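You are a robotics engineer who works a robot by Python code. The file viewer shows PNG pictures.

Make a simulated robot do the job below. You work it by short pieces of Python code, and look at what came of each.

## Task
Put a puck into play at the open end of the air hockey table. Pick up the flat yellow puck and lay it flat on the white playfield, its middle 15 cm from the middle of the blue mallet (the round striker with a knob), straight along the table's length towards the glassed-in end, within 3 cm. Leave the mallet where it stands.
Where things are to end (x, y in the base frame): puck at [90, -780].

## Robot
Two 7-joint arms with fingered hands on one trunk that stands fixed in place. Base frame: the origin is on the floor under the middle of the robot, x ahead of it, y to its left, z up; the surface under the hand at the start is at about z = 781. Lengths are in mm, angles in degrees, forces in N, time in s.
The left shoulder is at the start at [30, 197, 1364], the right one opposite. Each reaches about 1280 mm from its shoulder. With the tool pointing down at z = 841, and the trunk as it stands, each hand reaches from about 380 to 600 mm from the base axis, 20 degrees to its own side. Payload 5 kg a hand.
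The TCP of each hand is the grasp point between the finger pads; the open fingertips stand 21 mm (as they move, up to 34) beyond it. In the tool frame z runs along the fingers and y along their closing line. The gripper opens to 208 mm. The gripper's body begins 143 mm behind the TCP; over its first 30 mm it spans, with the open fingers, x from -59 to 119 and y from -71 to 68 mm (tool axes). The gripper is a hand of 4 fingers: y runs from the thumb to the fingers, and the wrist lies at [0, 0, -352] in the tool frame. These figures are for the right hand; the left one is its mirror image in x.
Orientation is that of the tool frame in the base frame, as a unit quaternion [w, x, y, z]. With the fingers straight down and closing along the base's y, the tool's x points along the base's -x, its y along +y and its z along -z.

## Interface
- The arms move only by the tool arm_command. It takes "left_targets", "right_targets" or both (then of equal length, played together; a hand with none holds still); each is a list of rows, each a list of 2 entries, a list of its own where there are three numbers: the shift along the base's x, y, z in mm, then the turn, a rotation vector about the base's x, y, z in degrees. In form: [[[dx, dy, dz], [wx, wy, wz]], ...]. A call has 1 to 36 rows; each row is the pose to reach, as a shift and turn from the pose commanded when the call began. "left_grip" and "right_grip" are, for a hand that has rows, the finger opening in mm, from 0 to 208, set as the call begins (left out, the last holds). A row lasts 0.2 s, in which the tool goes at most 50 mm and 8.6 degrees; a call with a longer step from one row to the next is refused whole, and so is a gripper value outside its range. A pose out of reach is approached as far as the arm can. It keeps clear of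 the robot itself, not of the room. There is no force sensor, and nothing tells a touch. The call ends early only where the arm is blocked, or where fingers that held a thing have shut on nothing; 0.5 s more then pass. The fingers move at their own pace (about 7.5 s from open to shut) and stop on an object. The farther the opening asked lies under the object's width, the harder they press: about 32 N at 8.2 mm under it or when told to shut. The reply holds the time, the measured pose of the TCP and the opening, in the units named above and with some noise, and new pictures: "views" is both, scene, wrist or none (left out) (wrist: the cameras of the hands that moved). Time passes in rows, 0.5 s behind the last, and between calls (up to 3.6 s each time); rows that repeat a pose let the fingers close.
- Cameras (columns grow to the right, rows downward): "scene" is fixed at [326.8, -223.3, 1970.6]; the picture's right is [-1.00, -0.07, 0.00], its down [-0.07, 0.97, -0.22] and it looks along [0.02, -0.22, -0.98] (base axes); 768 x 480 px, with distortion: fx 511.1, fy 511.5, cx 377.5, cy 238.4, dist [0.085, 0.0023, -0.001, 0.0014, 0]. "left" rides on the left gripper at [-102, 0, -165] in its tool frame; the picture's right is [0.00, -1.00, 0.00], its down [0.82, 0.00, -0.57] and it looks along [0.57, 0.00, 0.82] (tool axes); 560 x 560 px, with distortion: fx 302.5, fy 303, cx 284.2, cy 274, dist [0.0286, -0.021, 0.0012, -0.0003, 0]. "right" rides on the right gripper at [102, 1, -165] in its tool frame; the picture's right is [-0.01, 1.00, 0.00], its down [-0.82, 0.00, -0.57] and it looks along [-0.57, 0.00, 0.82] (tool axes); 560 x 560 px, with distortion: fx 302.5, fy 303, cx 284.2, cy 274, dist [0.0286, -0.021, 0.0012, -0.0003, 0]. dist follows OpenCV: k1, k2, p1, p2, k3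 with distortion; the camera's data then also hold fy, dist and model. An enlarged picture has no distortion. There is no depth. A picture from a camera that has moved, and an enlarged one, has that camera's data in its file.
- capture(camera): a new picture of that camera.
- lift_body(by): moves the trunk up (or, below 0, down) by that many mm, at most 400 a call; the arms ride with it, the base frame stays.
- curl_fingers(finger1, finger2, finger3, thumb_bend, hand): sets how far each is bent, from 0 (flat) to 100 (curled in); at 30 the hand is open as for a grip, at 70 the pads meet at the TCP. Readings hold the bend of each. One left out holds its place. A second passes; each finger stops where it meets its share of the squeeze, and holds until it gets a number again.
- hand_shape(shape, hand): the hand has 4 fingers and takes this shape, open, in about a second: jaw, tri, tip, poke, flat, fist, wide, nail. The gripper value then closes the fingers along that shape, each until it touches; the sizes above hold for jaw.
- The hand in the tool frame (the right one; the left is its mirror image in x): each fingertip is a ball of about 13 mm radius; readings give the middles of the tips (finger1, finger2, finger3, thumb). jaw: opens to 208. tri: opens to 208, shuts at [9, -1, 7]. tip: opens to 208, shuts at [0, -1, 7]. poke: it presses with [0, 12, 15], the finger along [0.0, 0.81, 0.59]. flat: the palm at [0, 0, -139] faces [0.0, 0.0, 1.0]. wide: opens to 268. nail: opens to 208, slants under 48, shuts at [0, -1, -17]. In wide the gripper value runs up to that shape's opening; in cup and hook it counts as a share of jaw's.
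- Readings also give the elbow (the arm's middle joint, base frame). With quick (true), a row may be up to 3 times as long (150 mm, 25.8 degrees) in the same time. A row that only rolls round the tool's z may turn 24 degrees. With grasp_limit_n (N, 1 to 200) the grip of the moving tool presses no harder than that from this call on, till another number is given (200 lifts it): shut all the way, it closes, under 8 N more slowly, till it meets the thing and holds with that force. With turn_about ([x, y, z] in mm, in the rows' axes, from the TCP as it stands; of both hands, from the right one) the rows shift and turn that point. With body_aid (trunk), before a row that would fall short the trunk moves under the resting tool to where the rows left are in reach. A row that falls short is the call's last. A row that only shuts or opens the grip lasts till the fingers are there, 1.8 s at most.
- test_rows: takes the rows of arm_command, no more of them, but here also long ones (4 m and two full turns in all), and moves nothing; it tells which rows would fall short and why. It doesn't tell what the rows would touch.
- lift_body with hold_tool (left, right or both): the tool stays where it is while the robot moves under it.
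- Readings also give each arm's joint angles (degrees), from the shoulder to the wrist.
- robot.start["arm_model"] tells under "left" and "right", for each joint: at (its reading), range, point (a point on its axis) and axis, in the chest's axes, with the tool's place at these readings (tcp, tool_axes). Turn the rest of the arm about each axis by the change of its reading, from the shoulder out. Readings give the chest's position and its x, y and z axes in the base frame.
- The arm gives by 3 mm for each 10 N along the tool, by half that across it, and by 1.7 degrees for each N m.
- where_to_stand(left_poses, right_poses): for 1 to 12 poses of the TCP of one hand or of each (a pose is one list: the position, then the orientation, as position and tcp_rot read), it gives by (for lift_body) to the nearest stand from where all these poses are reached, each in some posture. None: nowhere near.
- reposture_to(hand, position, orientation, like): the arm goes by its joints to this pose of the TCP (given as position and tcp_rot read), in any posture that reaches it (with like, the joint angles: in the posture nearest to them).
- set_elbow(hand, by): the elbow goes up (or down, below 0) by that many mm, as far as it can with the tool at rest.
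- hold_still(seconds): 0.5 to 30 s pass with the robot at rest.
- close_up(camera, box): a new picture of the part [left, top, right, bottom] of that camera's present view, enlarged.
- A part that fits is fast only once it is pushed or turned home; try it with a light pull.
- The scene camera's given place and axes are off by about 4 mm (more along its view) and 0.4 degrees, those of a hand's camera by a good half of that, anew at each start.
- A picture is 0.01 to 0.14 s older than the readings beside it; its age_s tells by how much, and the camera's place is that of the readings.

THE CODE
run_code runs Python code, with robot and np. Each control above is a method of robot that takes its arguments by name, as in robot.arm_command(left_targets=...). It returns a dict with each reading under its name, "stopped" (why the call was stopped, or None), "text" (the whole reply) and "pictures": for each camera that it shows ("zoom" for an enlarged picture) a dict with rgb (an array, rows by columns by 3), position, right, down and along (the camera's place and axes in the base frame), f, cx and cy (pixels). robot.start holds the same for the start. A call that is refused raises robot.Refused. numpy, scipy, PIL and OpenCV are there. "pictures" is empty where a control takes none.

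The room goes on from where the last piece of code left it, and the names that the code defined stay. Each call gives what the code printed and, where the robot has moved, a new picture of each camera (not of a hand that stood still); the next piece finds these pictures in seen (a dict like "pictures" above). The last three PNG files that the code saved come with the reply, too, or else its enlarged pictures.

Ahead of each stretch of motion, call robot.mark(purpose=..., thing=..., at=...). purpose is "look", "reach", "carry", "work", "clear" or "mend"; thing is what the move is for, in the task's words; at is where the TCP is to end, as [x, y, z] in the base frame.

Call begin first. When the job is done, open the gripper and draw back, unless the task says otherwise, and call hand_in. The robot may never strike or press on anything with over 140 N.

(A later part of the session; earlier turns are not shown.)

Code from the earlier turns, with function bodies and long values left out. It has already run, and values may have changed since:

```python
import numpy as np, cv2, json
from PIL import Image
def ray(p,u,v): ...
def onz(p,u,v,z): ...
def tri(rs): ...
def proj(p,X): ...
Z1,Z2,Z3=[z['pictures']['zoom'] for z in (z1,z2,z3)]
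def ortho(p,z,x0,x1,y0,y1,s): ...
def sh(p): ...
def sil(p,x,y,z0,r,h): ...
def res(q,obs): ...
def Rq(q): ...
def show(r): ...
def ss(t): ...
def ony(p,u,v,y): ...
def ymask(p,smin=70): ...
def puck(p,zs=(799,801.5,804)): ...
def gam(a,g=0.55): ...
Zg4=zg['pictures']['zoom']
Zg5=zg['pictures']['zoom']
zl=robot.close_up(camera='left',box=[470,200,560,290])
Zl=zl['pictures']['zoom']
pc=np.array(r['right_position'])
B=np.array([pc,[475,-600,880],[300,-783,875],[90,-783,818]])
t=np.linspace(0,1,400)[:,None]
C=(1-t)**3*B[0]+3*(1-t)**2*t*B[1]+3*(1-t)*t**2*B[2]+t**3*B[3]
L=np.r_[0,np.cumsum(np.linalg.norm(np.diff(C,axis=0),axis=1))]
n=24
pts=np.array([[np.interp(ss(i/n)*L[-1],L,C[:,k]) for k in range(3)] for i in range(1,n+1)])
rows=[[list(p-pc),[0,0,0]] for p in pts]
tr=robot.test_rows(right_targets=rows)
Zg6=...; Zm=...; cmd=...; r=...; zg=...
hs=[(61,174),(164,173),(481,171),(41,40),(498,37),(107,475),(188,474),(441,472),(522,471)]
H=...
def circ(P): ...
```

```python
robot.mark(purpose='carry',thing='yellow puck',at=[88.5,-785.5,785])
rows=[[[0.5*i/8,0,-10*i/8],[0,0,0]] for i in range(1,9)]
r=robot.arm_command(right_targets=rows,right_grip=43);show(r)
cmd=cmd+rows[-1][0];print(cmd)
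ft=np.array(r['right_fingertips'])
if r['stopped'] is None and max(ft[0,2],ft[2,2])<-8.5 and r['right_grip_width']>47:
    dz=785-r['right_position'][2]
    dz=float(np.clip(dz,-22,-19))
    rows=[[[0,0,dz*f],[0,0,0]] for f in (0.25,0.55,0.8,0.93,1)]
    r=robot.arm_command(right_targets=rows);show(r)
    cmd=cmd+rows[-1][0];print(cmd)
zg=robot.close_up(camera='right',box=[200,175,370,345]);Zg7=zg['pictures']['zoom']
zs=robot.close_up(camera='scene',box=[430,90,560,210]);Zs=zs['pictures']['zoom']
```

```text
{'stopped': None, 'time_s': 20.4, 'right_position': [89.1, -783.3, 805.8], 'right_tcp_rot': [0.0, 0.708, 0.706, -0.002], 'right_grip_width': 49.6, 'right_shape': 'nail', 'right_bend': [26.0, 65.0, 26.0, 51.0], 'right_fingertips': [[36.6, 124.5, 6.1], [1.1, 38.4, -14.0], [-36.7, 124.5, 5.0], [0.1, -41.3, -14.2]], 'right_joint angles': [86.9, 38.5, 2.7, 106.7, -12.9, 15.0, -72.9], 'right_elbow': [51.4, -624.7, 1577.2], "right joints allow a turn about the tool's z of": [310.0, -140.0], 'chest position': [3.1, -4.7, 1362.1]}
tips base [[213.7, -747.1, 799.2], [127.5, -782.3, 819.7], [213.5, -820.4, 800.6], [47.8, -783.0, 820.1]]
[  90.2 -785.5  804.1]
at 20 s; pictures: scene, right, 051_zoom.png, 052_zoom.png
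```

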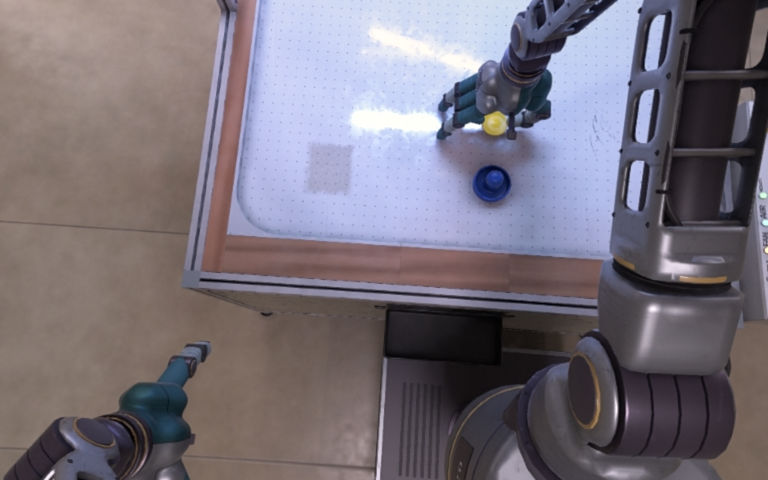

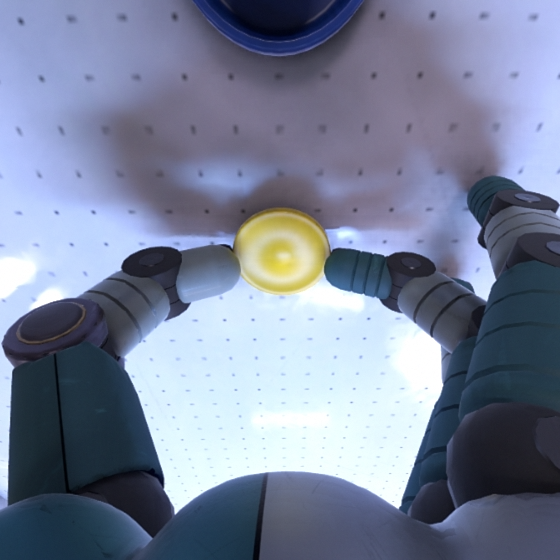

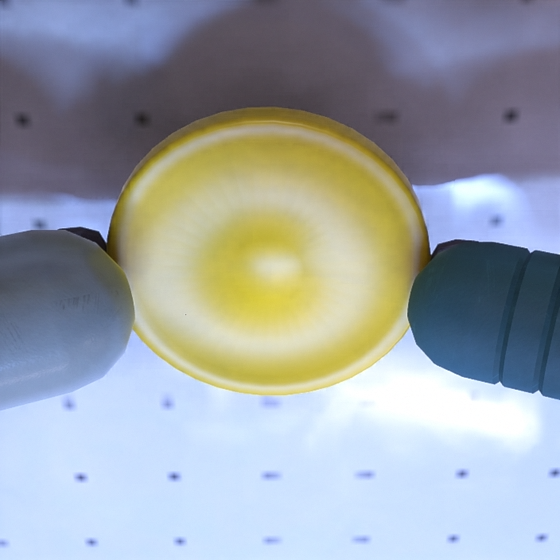

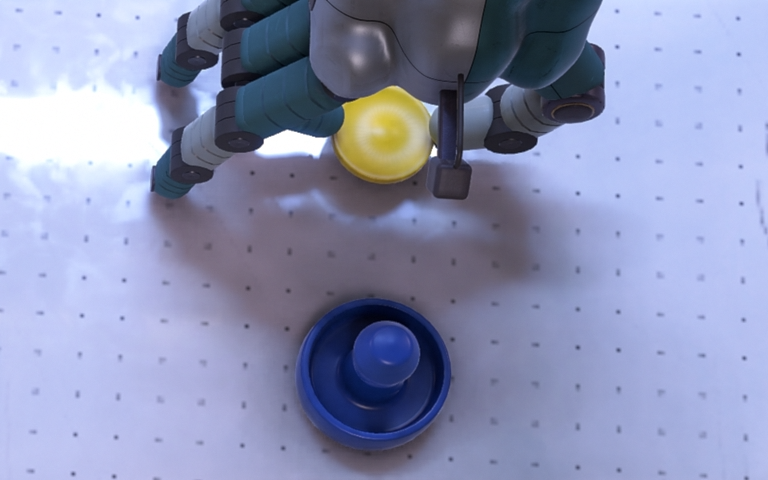

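```python
r=robot.curl_fingers(finger1=0,finger3=0,hand='right');show(r);print(r['text'][-400:])
zg=robot.close_up(camera='right',box=[200,175,370,345]);Zg8=zg['pictures']['zoom']
```

```text
{'stopped': None, 'time_s': 21.3, 'right_position': [89.4, -784.9, 805.2], 'right_tcp_rot': [0.0, 0.708, 0.706, -0.002], 'right_grip_width': 166.4, 'right_shape': 'fingers', 'right_bend': [18.0, 65.0, 18.0, 51.0], 'right_fingertips': [[37.7, 136.8, 0.1], [0.1, 36.7, -14.1], [-37.0, 136.2, 0.3], [0.1, -41.3, -14.2]], 'right_joint angles': [86.8, 38.5, 2.6, 106.7, -12.9, 15.0, -72.9], 'right_elbow': [51.9, -627.6, 1579.2], 'chest position': [3.1, -4.6, 1362.1]}
tips base [[226.3, -747.6, 804.6], [126.1, -784.9, 819.2], [225.5, -822.3, 804.6], [48.1, -784.6, 819.5]]
s
right_bend: [18.0, 65.0, 18.0, 51.0]
right_fingertips: [[37.7, 136.8, 0.1], [0.1, 36.7, -14.1], [-37.0, 136.2, 0.3], [0.1, -41.3, -14.2]]
right_joint angles: [86.8, 38.5, 2.6, 106.7, -12.9, 15.0, -72.9]
right_elbow: [51.9, -627.6, 1579.2]
trunk travel left (down, up): [-216.0, 274.0]
chest position: [3.1, -4.6, 1362.1]
chest axes: [[1.0, 0.0, -0.0025], [0.0, 1.0, 0.0032], [0.0025, -0.0032, 1.0]]
at 21 s; pictures: scene, right, 055_zoom.png
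```

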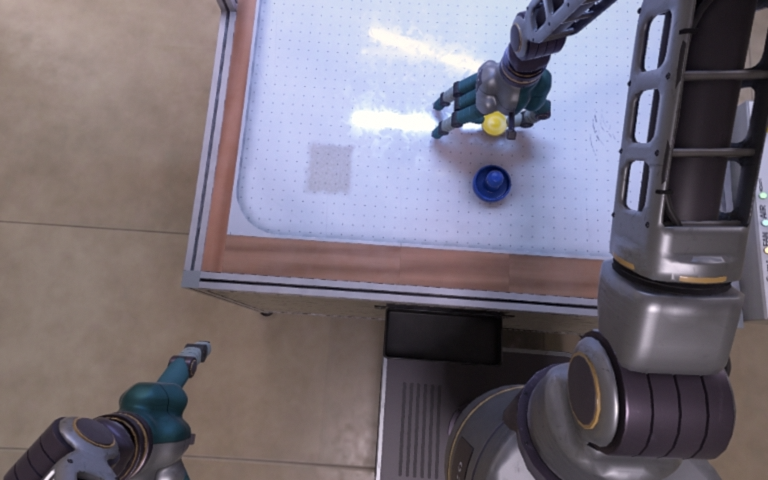

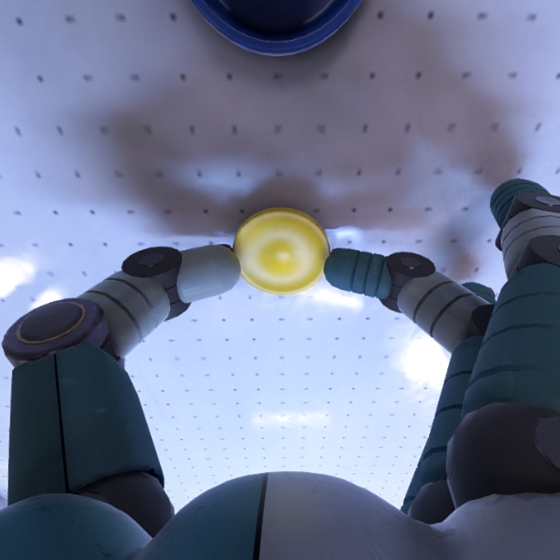

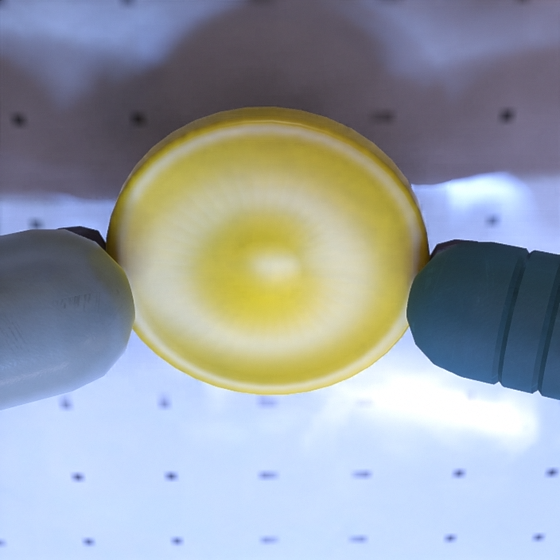

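```python
rows=[[[0,0,-2*i],[0,0,0]] for i in range(1,5)]
r=robot.arm_command(right_targets=rows);show(r)
cmd=cmd+rows[-1][0]
if r['stopped'] is None and r['right_bend'][0]<12:
    rows=[[[0,0,z],[0,0,0]] for z in (-4,-8,-11,-12.5)]
    r=robot.arm_command(right_targets=rows);show(r)
    cmd=cmd+rows[-1][0];print(cmd)
zg=robot.close_up(camera='right',box=[200,175,370,345]);Zg9=zg['pictures']['zoom']
zs=robot.close_up(camera='scene',box=[430,90,560,210]);Zs=zs['pictures']['zoom']
```

```text
{'stopped': None, 'time_s': 22.5, 'right_position': [87.7, -784.0, 797.9], 'right_tcp_rot': [0.0, 0.708, 0.706, -0.002], 'right_grip_width': 167.9, 'right_shape': 'fingers', 'right_bend': [17.0, 65.0, 17.0, 51.0], 'right_fingertips': [[37.0, 137.3, -0.4], [0.1, 36.7, -14.1], [-36.5, 137.3, -0.4], [0.1, -41.3, -14.2]], 'right_joint angles': [86.8, 39.3, 2.6, 106.1, -13.0, 14.7, -72.9], 'right_elbow': [51.1, -629.3, 1569.6], "right joints allow a turn about the tool's z of": [310.0, -140.0], 'chest position': [3.1, -4.7, 1362.1]}
tips base [[225.1, -747.4, 797.8], [124.4, -784.0, 811.9], [224.9, -820.9, 798.0], [46.4, -783.7, 812.2]]
at 22 s; pictures: scene, right, 058_zoom.png, 059_zoom.png
```

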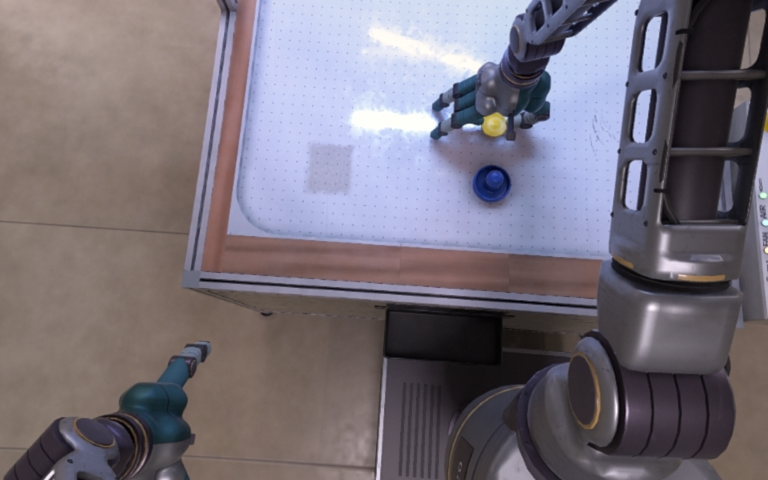

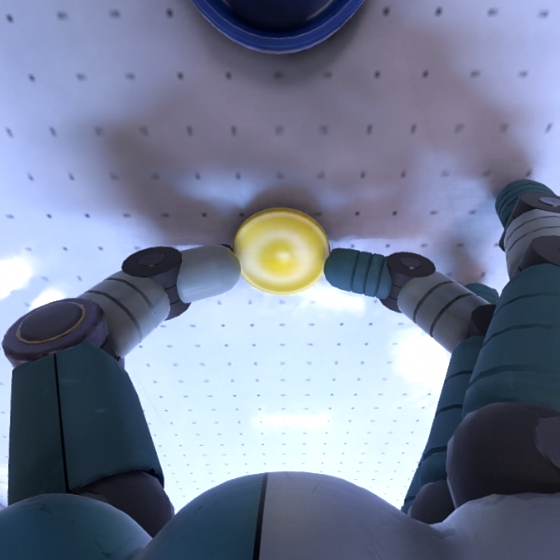

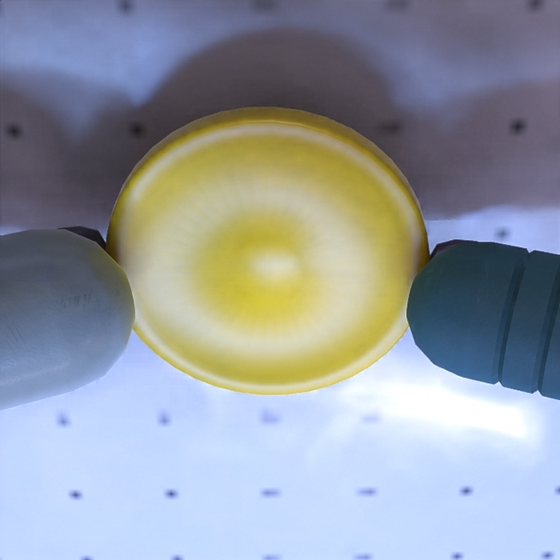

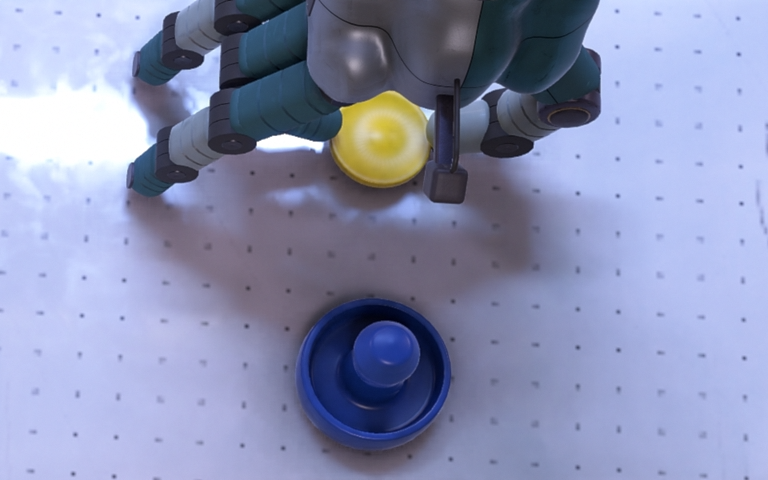

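```python
for k in range(2):
    b0=r['right_bend'][0]
    r=robot.curl_fingers(finger1=0,finger3=0,hand='right');show(r)
    if r['right_bend'][0]<=5 or r['right_bend'][0]>b0-3: break
if r['stopped'] is None and r['right_bend'][0]<=6:
    rows=[[[0,0,z],[0,0,0]] for z in (-4,-8,-11,-13)]
    r=robot.arm_command(right_targets=rows);show(r)
    cmd=cmd+rows[-1][0];print(cmd)
zg=robot.close_up(camera='right',box=[200,175,370,345]);Zg9=zg['pictures']['zoom']
zs=robot.close_up(camera='scene',box=[430,90,560,210]);Zs=zs['pictures']['zoom']
```

```text
{'stopped': None, 'time_s': 23.4, 'right_position': [87.8, -784.0, 798.3], 'right_tcp_rot': [0.0, 0.708, 0.706, -0.002], 'right_grip_width': 178.8, 'right_shape': 'fingers', 'right_bend': [10.0, 65.0, 11.0, 51.0], 'right_fingertips': [[36.5, 149.3, -7.3], [0.1, 36.7, -14.1], [-37.2, 147.2, -6.3], [0.1, -41.3, -14.2]], 'right_joint angles': [86.8, 39.2, 2.6, 106.2, -13.0, 14.7, -72.9], 'right_elbow': [53.4, -630.9, 1574.3], 'chest position': [3.1, -4.6, 1362.1]}
tips base [[237.2, -747.9, 805.1], [124.5, -784.0, 812.3], [234.9, -821.6, 804.3], [46.5, -783.7, 812.6]]
{'stopped': None, 'time_s': 24.3, 'right_position': [87.8, -784.0, 798.3], 'right_tcp_rot': [0.0, 0.708, 0.706, -0.002], 'right_grip_width': 183.9, 'right_shape': 'fingers', 'right_bend': [6.0, 65.0, 7.0, 51.0], 'right_fingertips': [[37.5, 154.0, -11.2], [0.1, 36.7, -14.1], [-36.5, 154.6, -11.8], [0.1, -41.3, -14.2]], 'right_joint angles': [86.8, 39.3, 2.6, 106.2, -13.0, 14.7, -72.9], 'right_elbow': [53.4, -630.9, 1574.3], 'chest position': [3.1, -4.6, 1362.1]}
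tips base [[241.9, -746.9, 809.0], [124.5, -784.0, 812.3], [242.3, -820.9, 809.8], [46.5, -783.7, 812.6]]
{'stopped': None, 'time_s': 25.4, 'right_position': [87.7, -785.2, 786.7], 'right_tcp_rot': [0.0, 0.708, 0.706, -0.002], 'right_grip_width': 184.0, 'right_shape': 'fingers', 'right_bend': [6.0, 65.0, 6.0, 51.0], 'right_fingertips': [[37.5, 154.0, -11.2], [0.1, 36.7, -14.1], [-36.9, 154.6, -13.2], [0.1, -41.3, -14.2]], 'right_joint angles': [86.7, 40.6, 2.4, 105.4, -13.1, 14.1, -72.8], 'right_elbow': [50.6, -636.0, 1560.6], "right joints allow a turn about the tool's z of": [310.0, -140.0], 'chest position': [3.1, -4.6, 1362.1]}
tips base [[241.8, -748.1, 797.4], [124.4, -785.2, 800.7], [242.2, -822.5, 799.6], [46.4, -784.9, 801.0]]
[  90.2 -785.5  783.1]
at 25 s; pictures: scene, right, 064_zoom.png, 065_zoom.png
```

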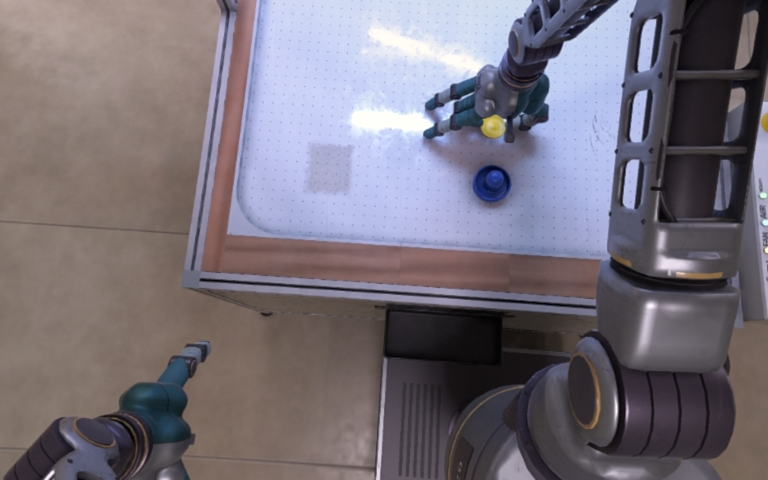

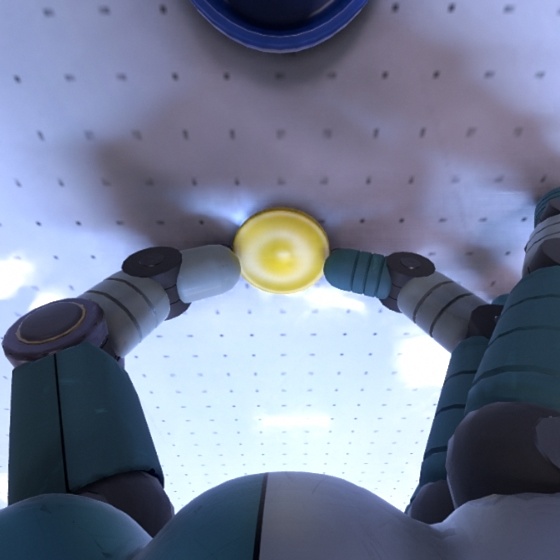

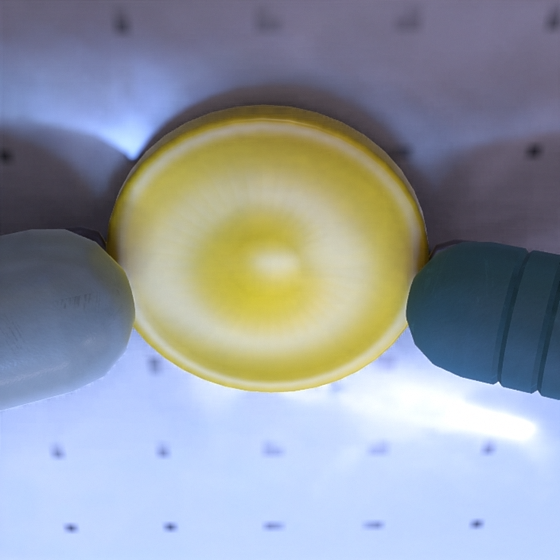

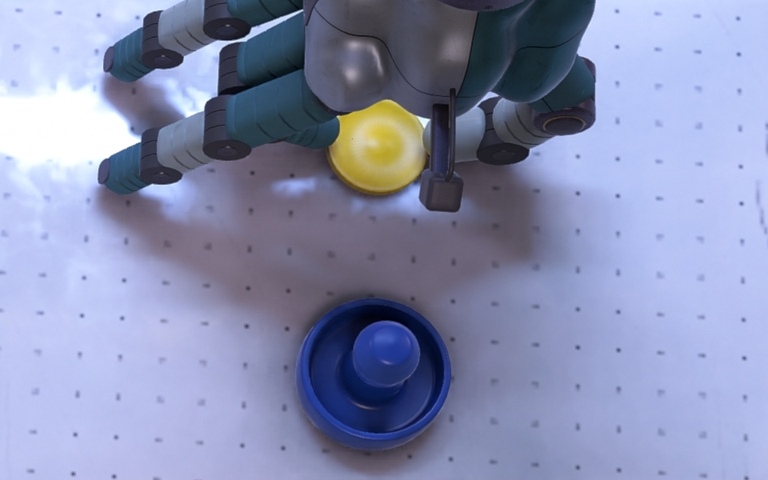

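```python
robot.mark(purpose='clear',thing='yellow puck',at=[88,-785,791])
rows=[[[0,0,z],[0,0,0]] for z in (0,1,4)]
r=robot.arm_command(right_targets=rows,right_grip=58);show(r)
cmd=cmd+rows[-1][0]
if r['right_shape']!='nail' and r['right_fingertips'][1][2]>-10:
    rows=[[[0,0,z],[0,0,0]] for z in (8,16,24,32,40)]
    r=robot.arm_command(right_targets=rows,right_grip=120);show(r)
    cmd=cmd+rows[-1][0]
zg=robot.close_up(camera='right',box=[200,175,370,345]);Zg10=zg['pictures']['zoom']
zs=robot.close_up(camera='scene',box=[430,90,560,210]);Zs=zs['pictures']['zoom']
```

```text
{'stopped': None, 'time_s': 27.2, 'right_position': [89.9, -787.2, 795.8], 'right_tcp_rot': [0.007, 0.708, 0.706, 0.003], 'right_grip_width': 57.5, 'right_shape': 'nail', 'right_bend': [3.0, 61.0, 3.0, 49.0], 'right_fingertips': [[36.5, 158.5, -14.9], [0.1, 43.5, -4.7], [-37.2, 158.9, -13.9], [0.5, -46.2, -7.1]], 'right_joint angles': [88.2, 39.8, 4.0, 105.7, -12.8, 14.4, -73.7], 'right_elbow': [45.4, -632.3, 1568.1], "right joints allow a turn about the tool's z of": [310.0, -140.0], 'chest position': [3.6, -4.2, 1361.8]}
tips base [[248.3, -751.1, 812.7], [133.3, -787.2, 801.1], [248.5, -824.8, 812.2], [43.6, -786.5, 802.2]]
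at 27 s; pictures: scene, right, 068_zoom.png, 069_zoom.png
```

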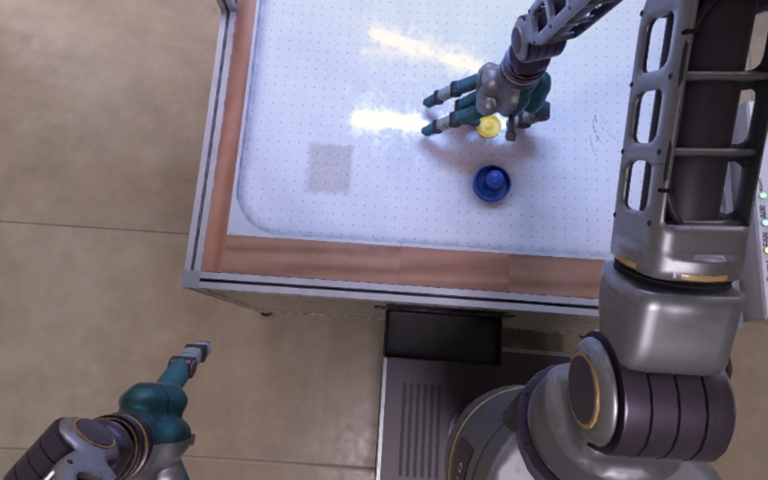

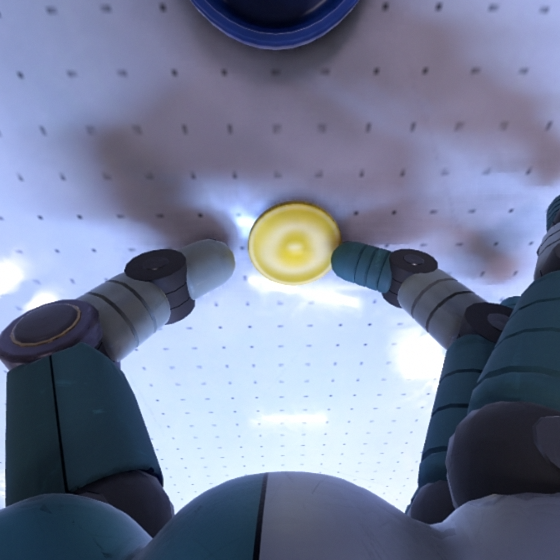

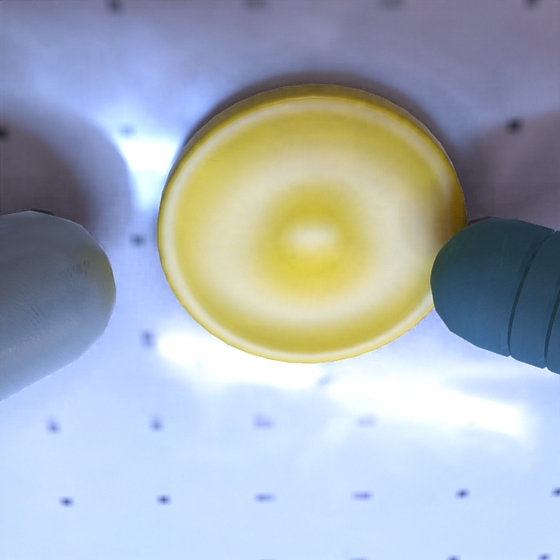

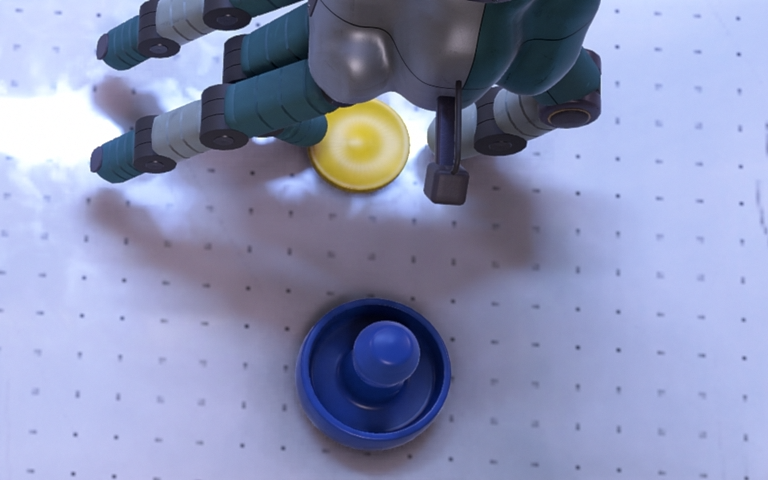

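```python
print(circ(np.array([onz(Zg10,*h,783) for h in [(158,235),(312,84),(466,220),(315,362)]])))
print('scene',circ(np.array([onz(Zs,*h,783) for h in [(310,148),(410,142),(360,191),(385,103)]])),circ(np.array([onz(Zs,*h,800) for h in [(303,370),(376,298),(452,372),(378,440)]])))
za=robot.close_up(camera='right',box=[285,195,379,289]);zb=robot.close_up(camera='scene',box=[425,88,553,168])
gam(za['pictures']['zoom']['rgb'],0.7).resize((840,840),Image.BICUBIC).save('a.png');gam(zb['pictures']['zoom']['rgb'],0.9).save('b.png')
print(za['text'])
```

```text
(array([  98. , -784.3]), np.float64(31.7))
scene (array([  90. , -793.1]), np.float64(31.5)) (array([  79.8, -640.9]), np.float64(44.4))
5.97 times; it has an f, cx and cy of its own
at 27 s; pictures: a.png, b.png
```

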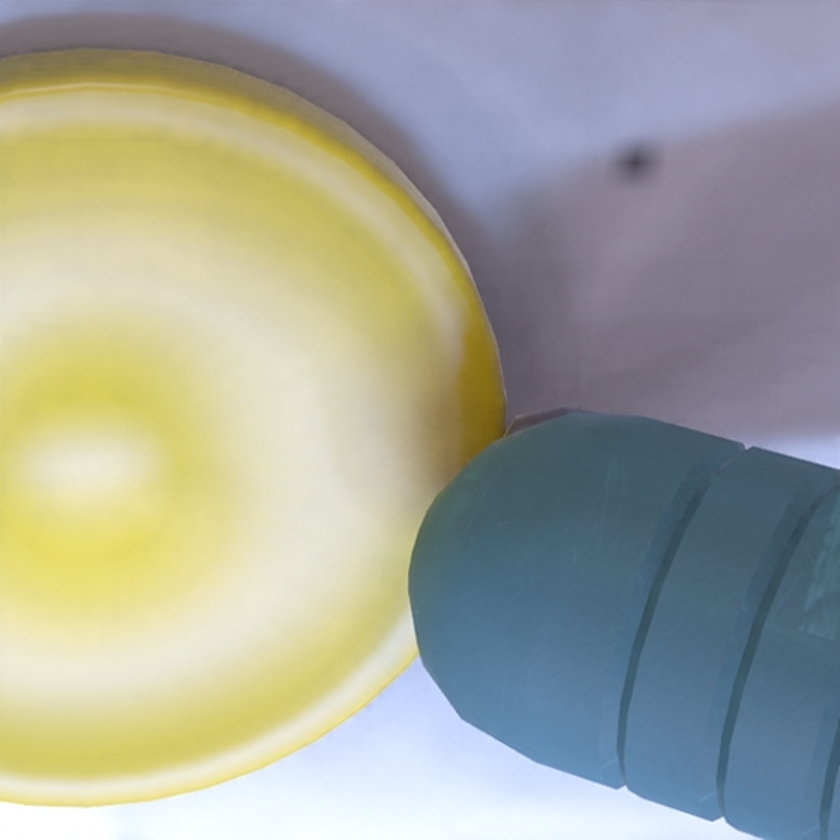

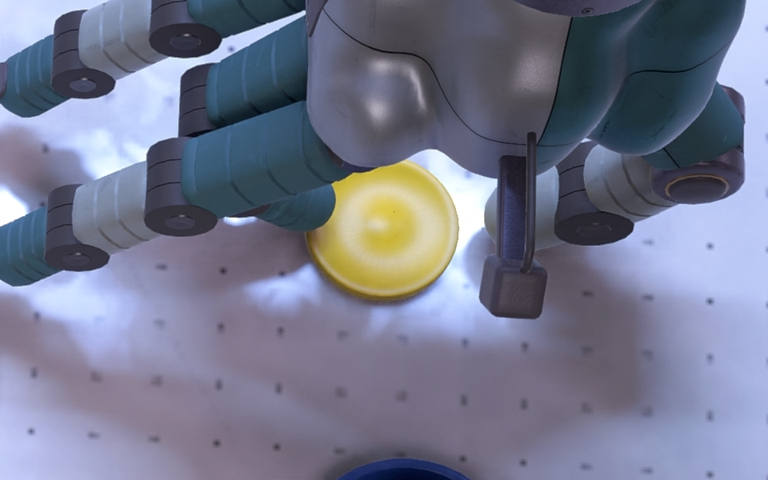

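```python
robot.mark(purpose='clear',thing='yellow puck',at=[190,-740,990])
rows=[[[0,0,z],[0,0,0]] for z in (2,4,6,8.5,12,17,24,33,44)]
r=robot.arm_command(right_targets=rows);show(r)
cmd=cmd+rows[-1][0]
zg=robot.close_up(camera='right',box=[200,140,370,310]);Zg11=zg['pictures']['zoom']
c=cv2.convexHull(ymask(Zg11,50)).reshape(-1,2)
pk,rad=circ(np.array([onz(Zg11,u,v,783) for u,v in c]));print(pk,rad)
if r['stopped'] is None and np.linalg.norm(pk-[88,-783])<18 and 28<rad<35:
    d=np.array([190,-740,990])-np.array(r['right_position'])
    n=20
    rows=[[[d[0]*ss(i/n),d[1]*ss(i/n),d[2]*np.sin(np.pi/2*i/n)],[0,0,0]] for i in range(1,n+1)]
    r=robot.arm_command(right_targets=rows,right_grip=208,grasp_limit_n=200);show(r)
zs=robot.close_up(camera='scene',box=[430,90,560,210]);Zs2=zs['pictures']['zoom']
```

```text
{'stopped': None, 'time_s': 29.6, 'right_position': [90.4, -784.3, 835.2], 'right_tcp_rot': [0.001, 0.708, 0.706, -0.002], 'right_grip_width': 57.3, 'right_shape': 'nail', 'right_bend': [0.0, 61.0, 0.0, 49.0], 'right_fingertips': [[37.6, 160.5, -16.9], [-0.2, 42.5, -5.2], [-37.2, 164.2, -18.7], [0.1, -44.0, -7.7]], 'right_joint angles': [87.2, 35.3, 3.3, 108.2, -12.8, 16.6, -73.0], 'right_elbow': [49.1, -614.2, 1605.9], "right joints allow a turn about the tool's z of": [310.0, -140.0], 'chest position': [3.1, -4.7, 1362.5]}
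tips base [[251.0, -747.1, 851.7], [132.9, -784.6, 840.3], [254.5, -821.9, 853.8], [46.4, -784.0, 843.0]]
[ 100.1 -783.8] 31.7
{'stopped': None, 'time_s': 33.9, 'right_position': [188.7, -739.6, 988.5], 'right_tcp_rot': [0.0, 0.708, 0.706, -0.001], 'right_grip_width': 207.4, 'right_shape': 'nail', 'right_bend': [0.0, 30.0, 0.0, 30.0], 'right_fingertips': [[36.8, 162.1, -16.5], [-0.2, 116.3, 8.0], [-36.1, 164.1, -20.5], [-0.4, -119.6, 6.0]], 'right_joint angles': [73.2, 17.8, 0.2, 116.1, -12.9, 27.1, -62.3], 'right_elbow': [83.7, -519.0, 1717.2], "right joints allow a turn about the tool's z of": [300.0, -150.0], 'chest position': [3.6, -4.6, 1362.6]}
tips base [[350.9, -703.2, 1004.7], [305.0, -740.1, 980.3], [352.7, -776.1, 1008.8], [69.1, -739.7, 982.7]]
at 34 s; pictures: scene, right, 074_zoom.png, 076_zoom.png
```

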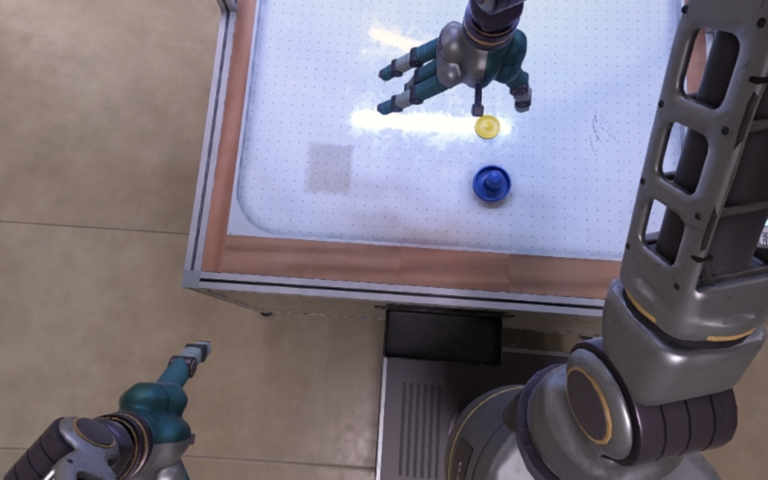

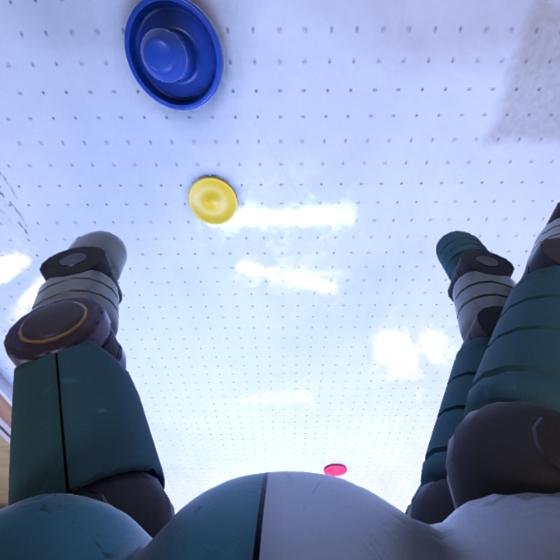

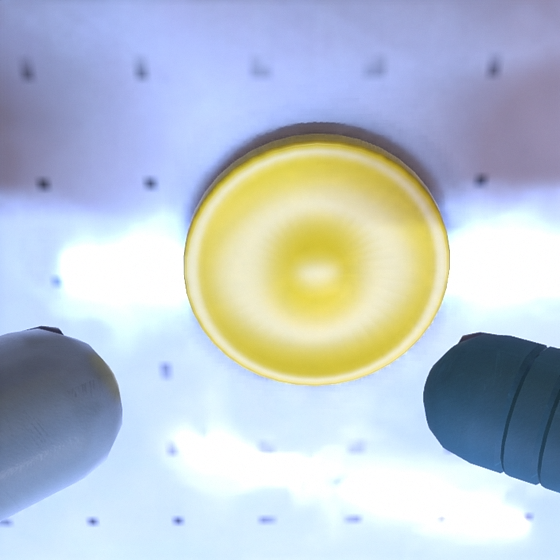

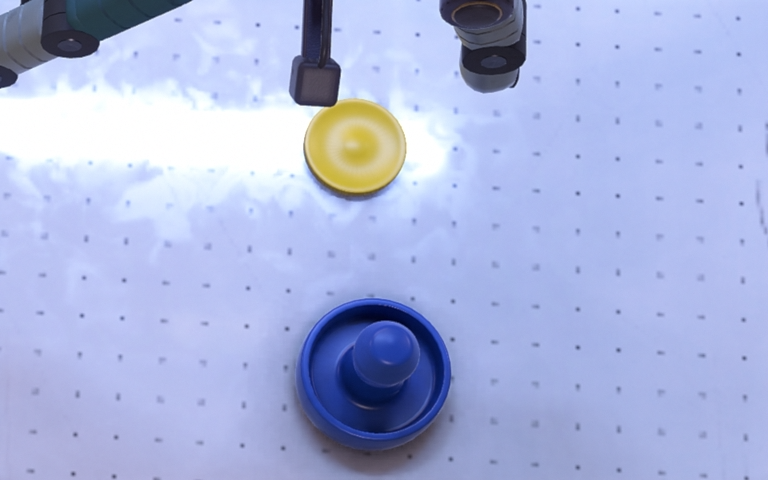

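```python
def meas():
    a=robot.close_up(camera='scene',box=[430,90,560,210])['pictures']['zoom']
    b=robot.close_up(camera='right',box=[165,152,261,248])['pictures']['zoom']
    out=[]
    for p in (a,b):
        c=cv2.convexHull(ymask(p,50)).reshape(-1,2)
        out.append(circ(np.array([onz(p,u,v,784) for u,v in c])))
    return out
m1=meas();print(m1)
robot.hold_still(seconds=3)
m2=meas();print(m2)
z3b=robot.close_up(camera='scene',box=[452,150,532,220])['pictures']['zoom']
def blue(p):
    h=cv2.cvtColor(np.ascontiguousarray(p['rgb']),cv2.COLOR_RGB2HSV)
    m=((h[...,0]>100)&(h[...,0]<130)&(h[...,1]>130)).astype(np.uint8)
    c=max(cv2.findContours(m,cv2.RETR_EXTERNAL,cv2.CHAIN_APPROX_NONE)[0],key=cv2.contourArea)
    return onz(p,*cv2.fitEllipse(c)[0],792).round(1)
print('mallet start/end',blue(Z3),blue(z3b),'puck - mallet',m2[0][0]-blue(z3b)[:2])
```

```text
[(array([  93.4, -790.3]), np.float64(31.7)), (array([  98.1, -782.4]), np.float64(31.9))]
[(array([  93.5, -790.2]), np.float64(31.7)), (array([  97.8, -782.5]), np.float64(31.9))]
mallet start/end [  80.4 -641.   792. ] [  80.4 -641.1  792. ] puck - mallet [  13.1 -149.1]
at 37 s; pictures: scene, 081_zoom.png, 082_zoom.png, 083_zoom.png
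```

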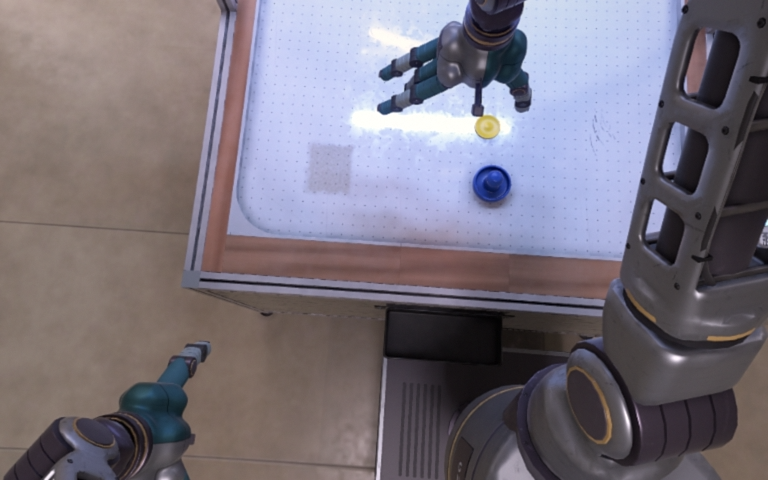

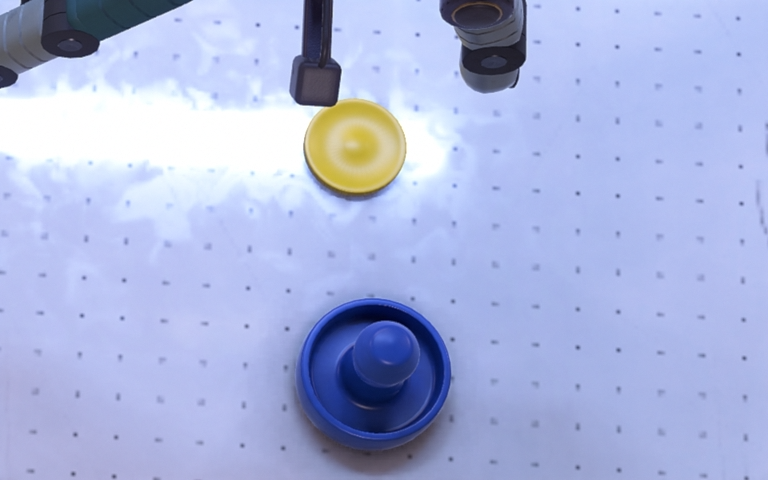

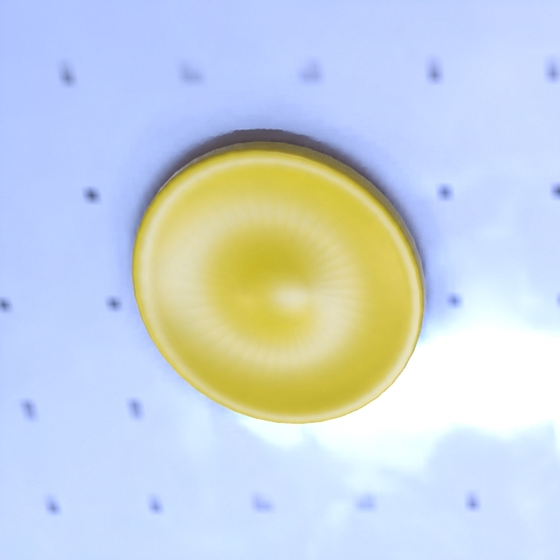

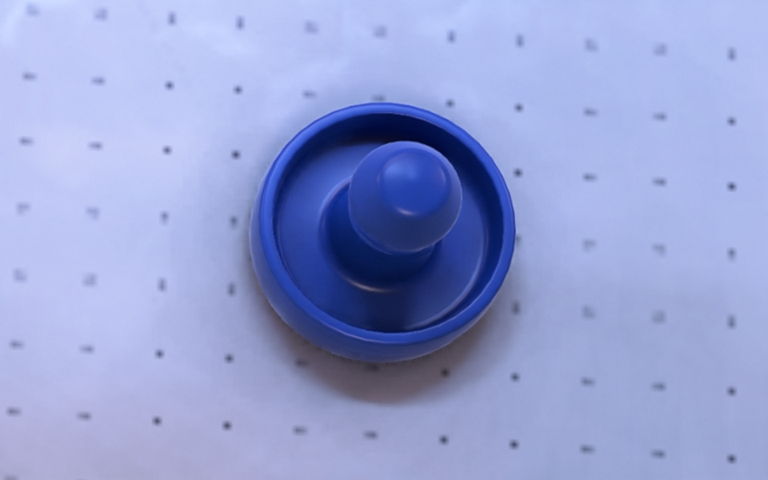

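Request:
hand_in()

```text
Handed in.
```

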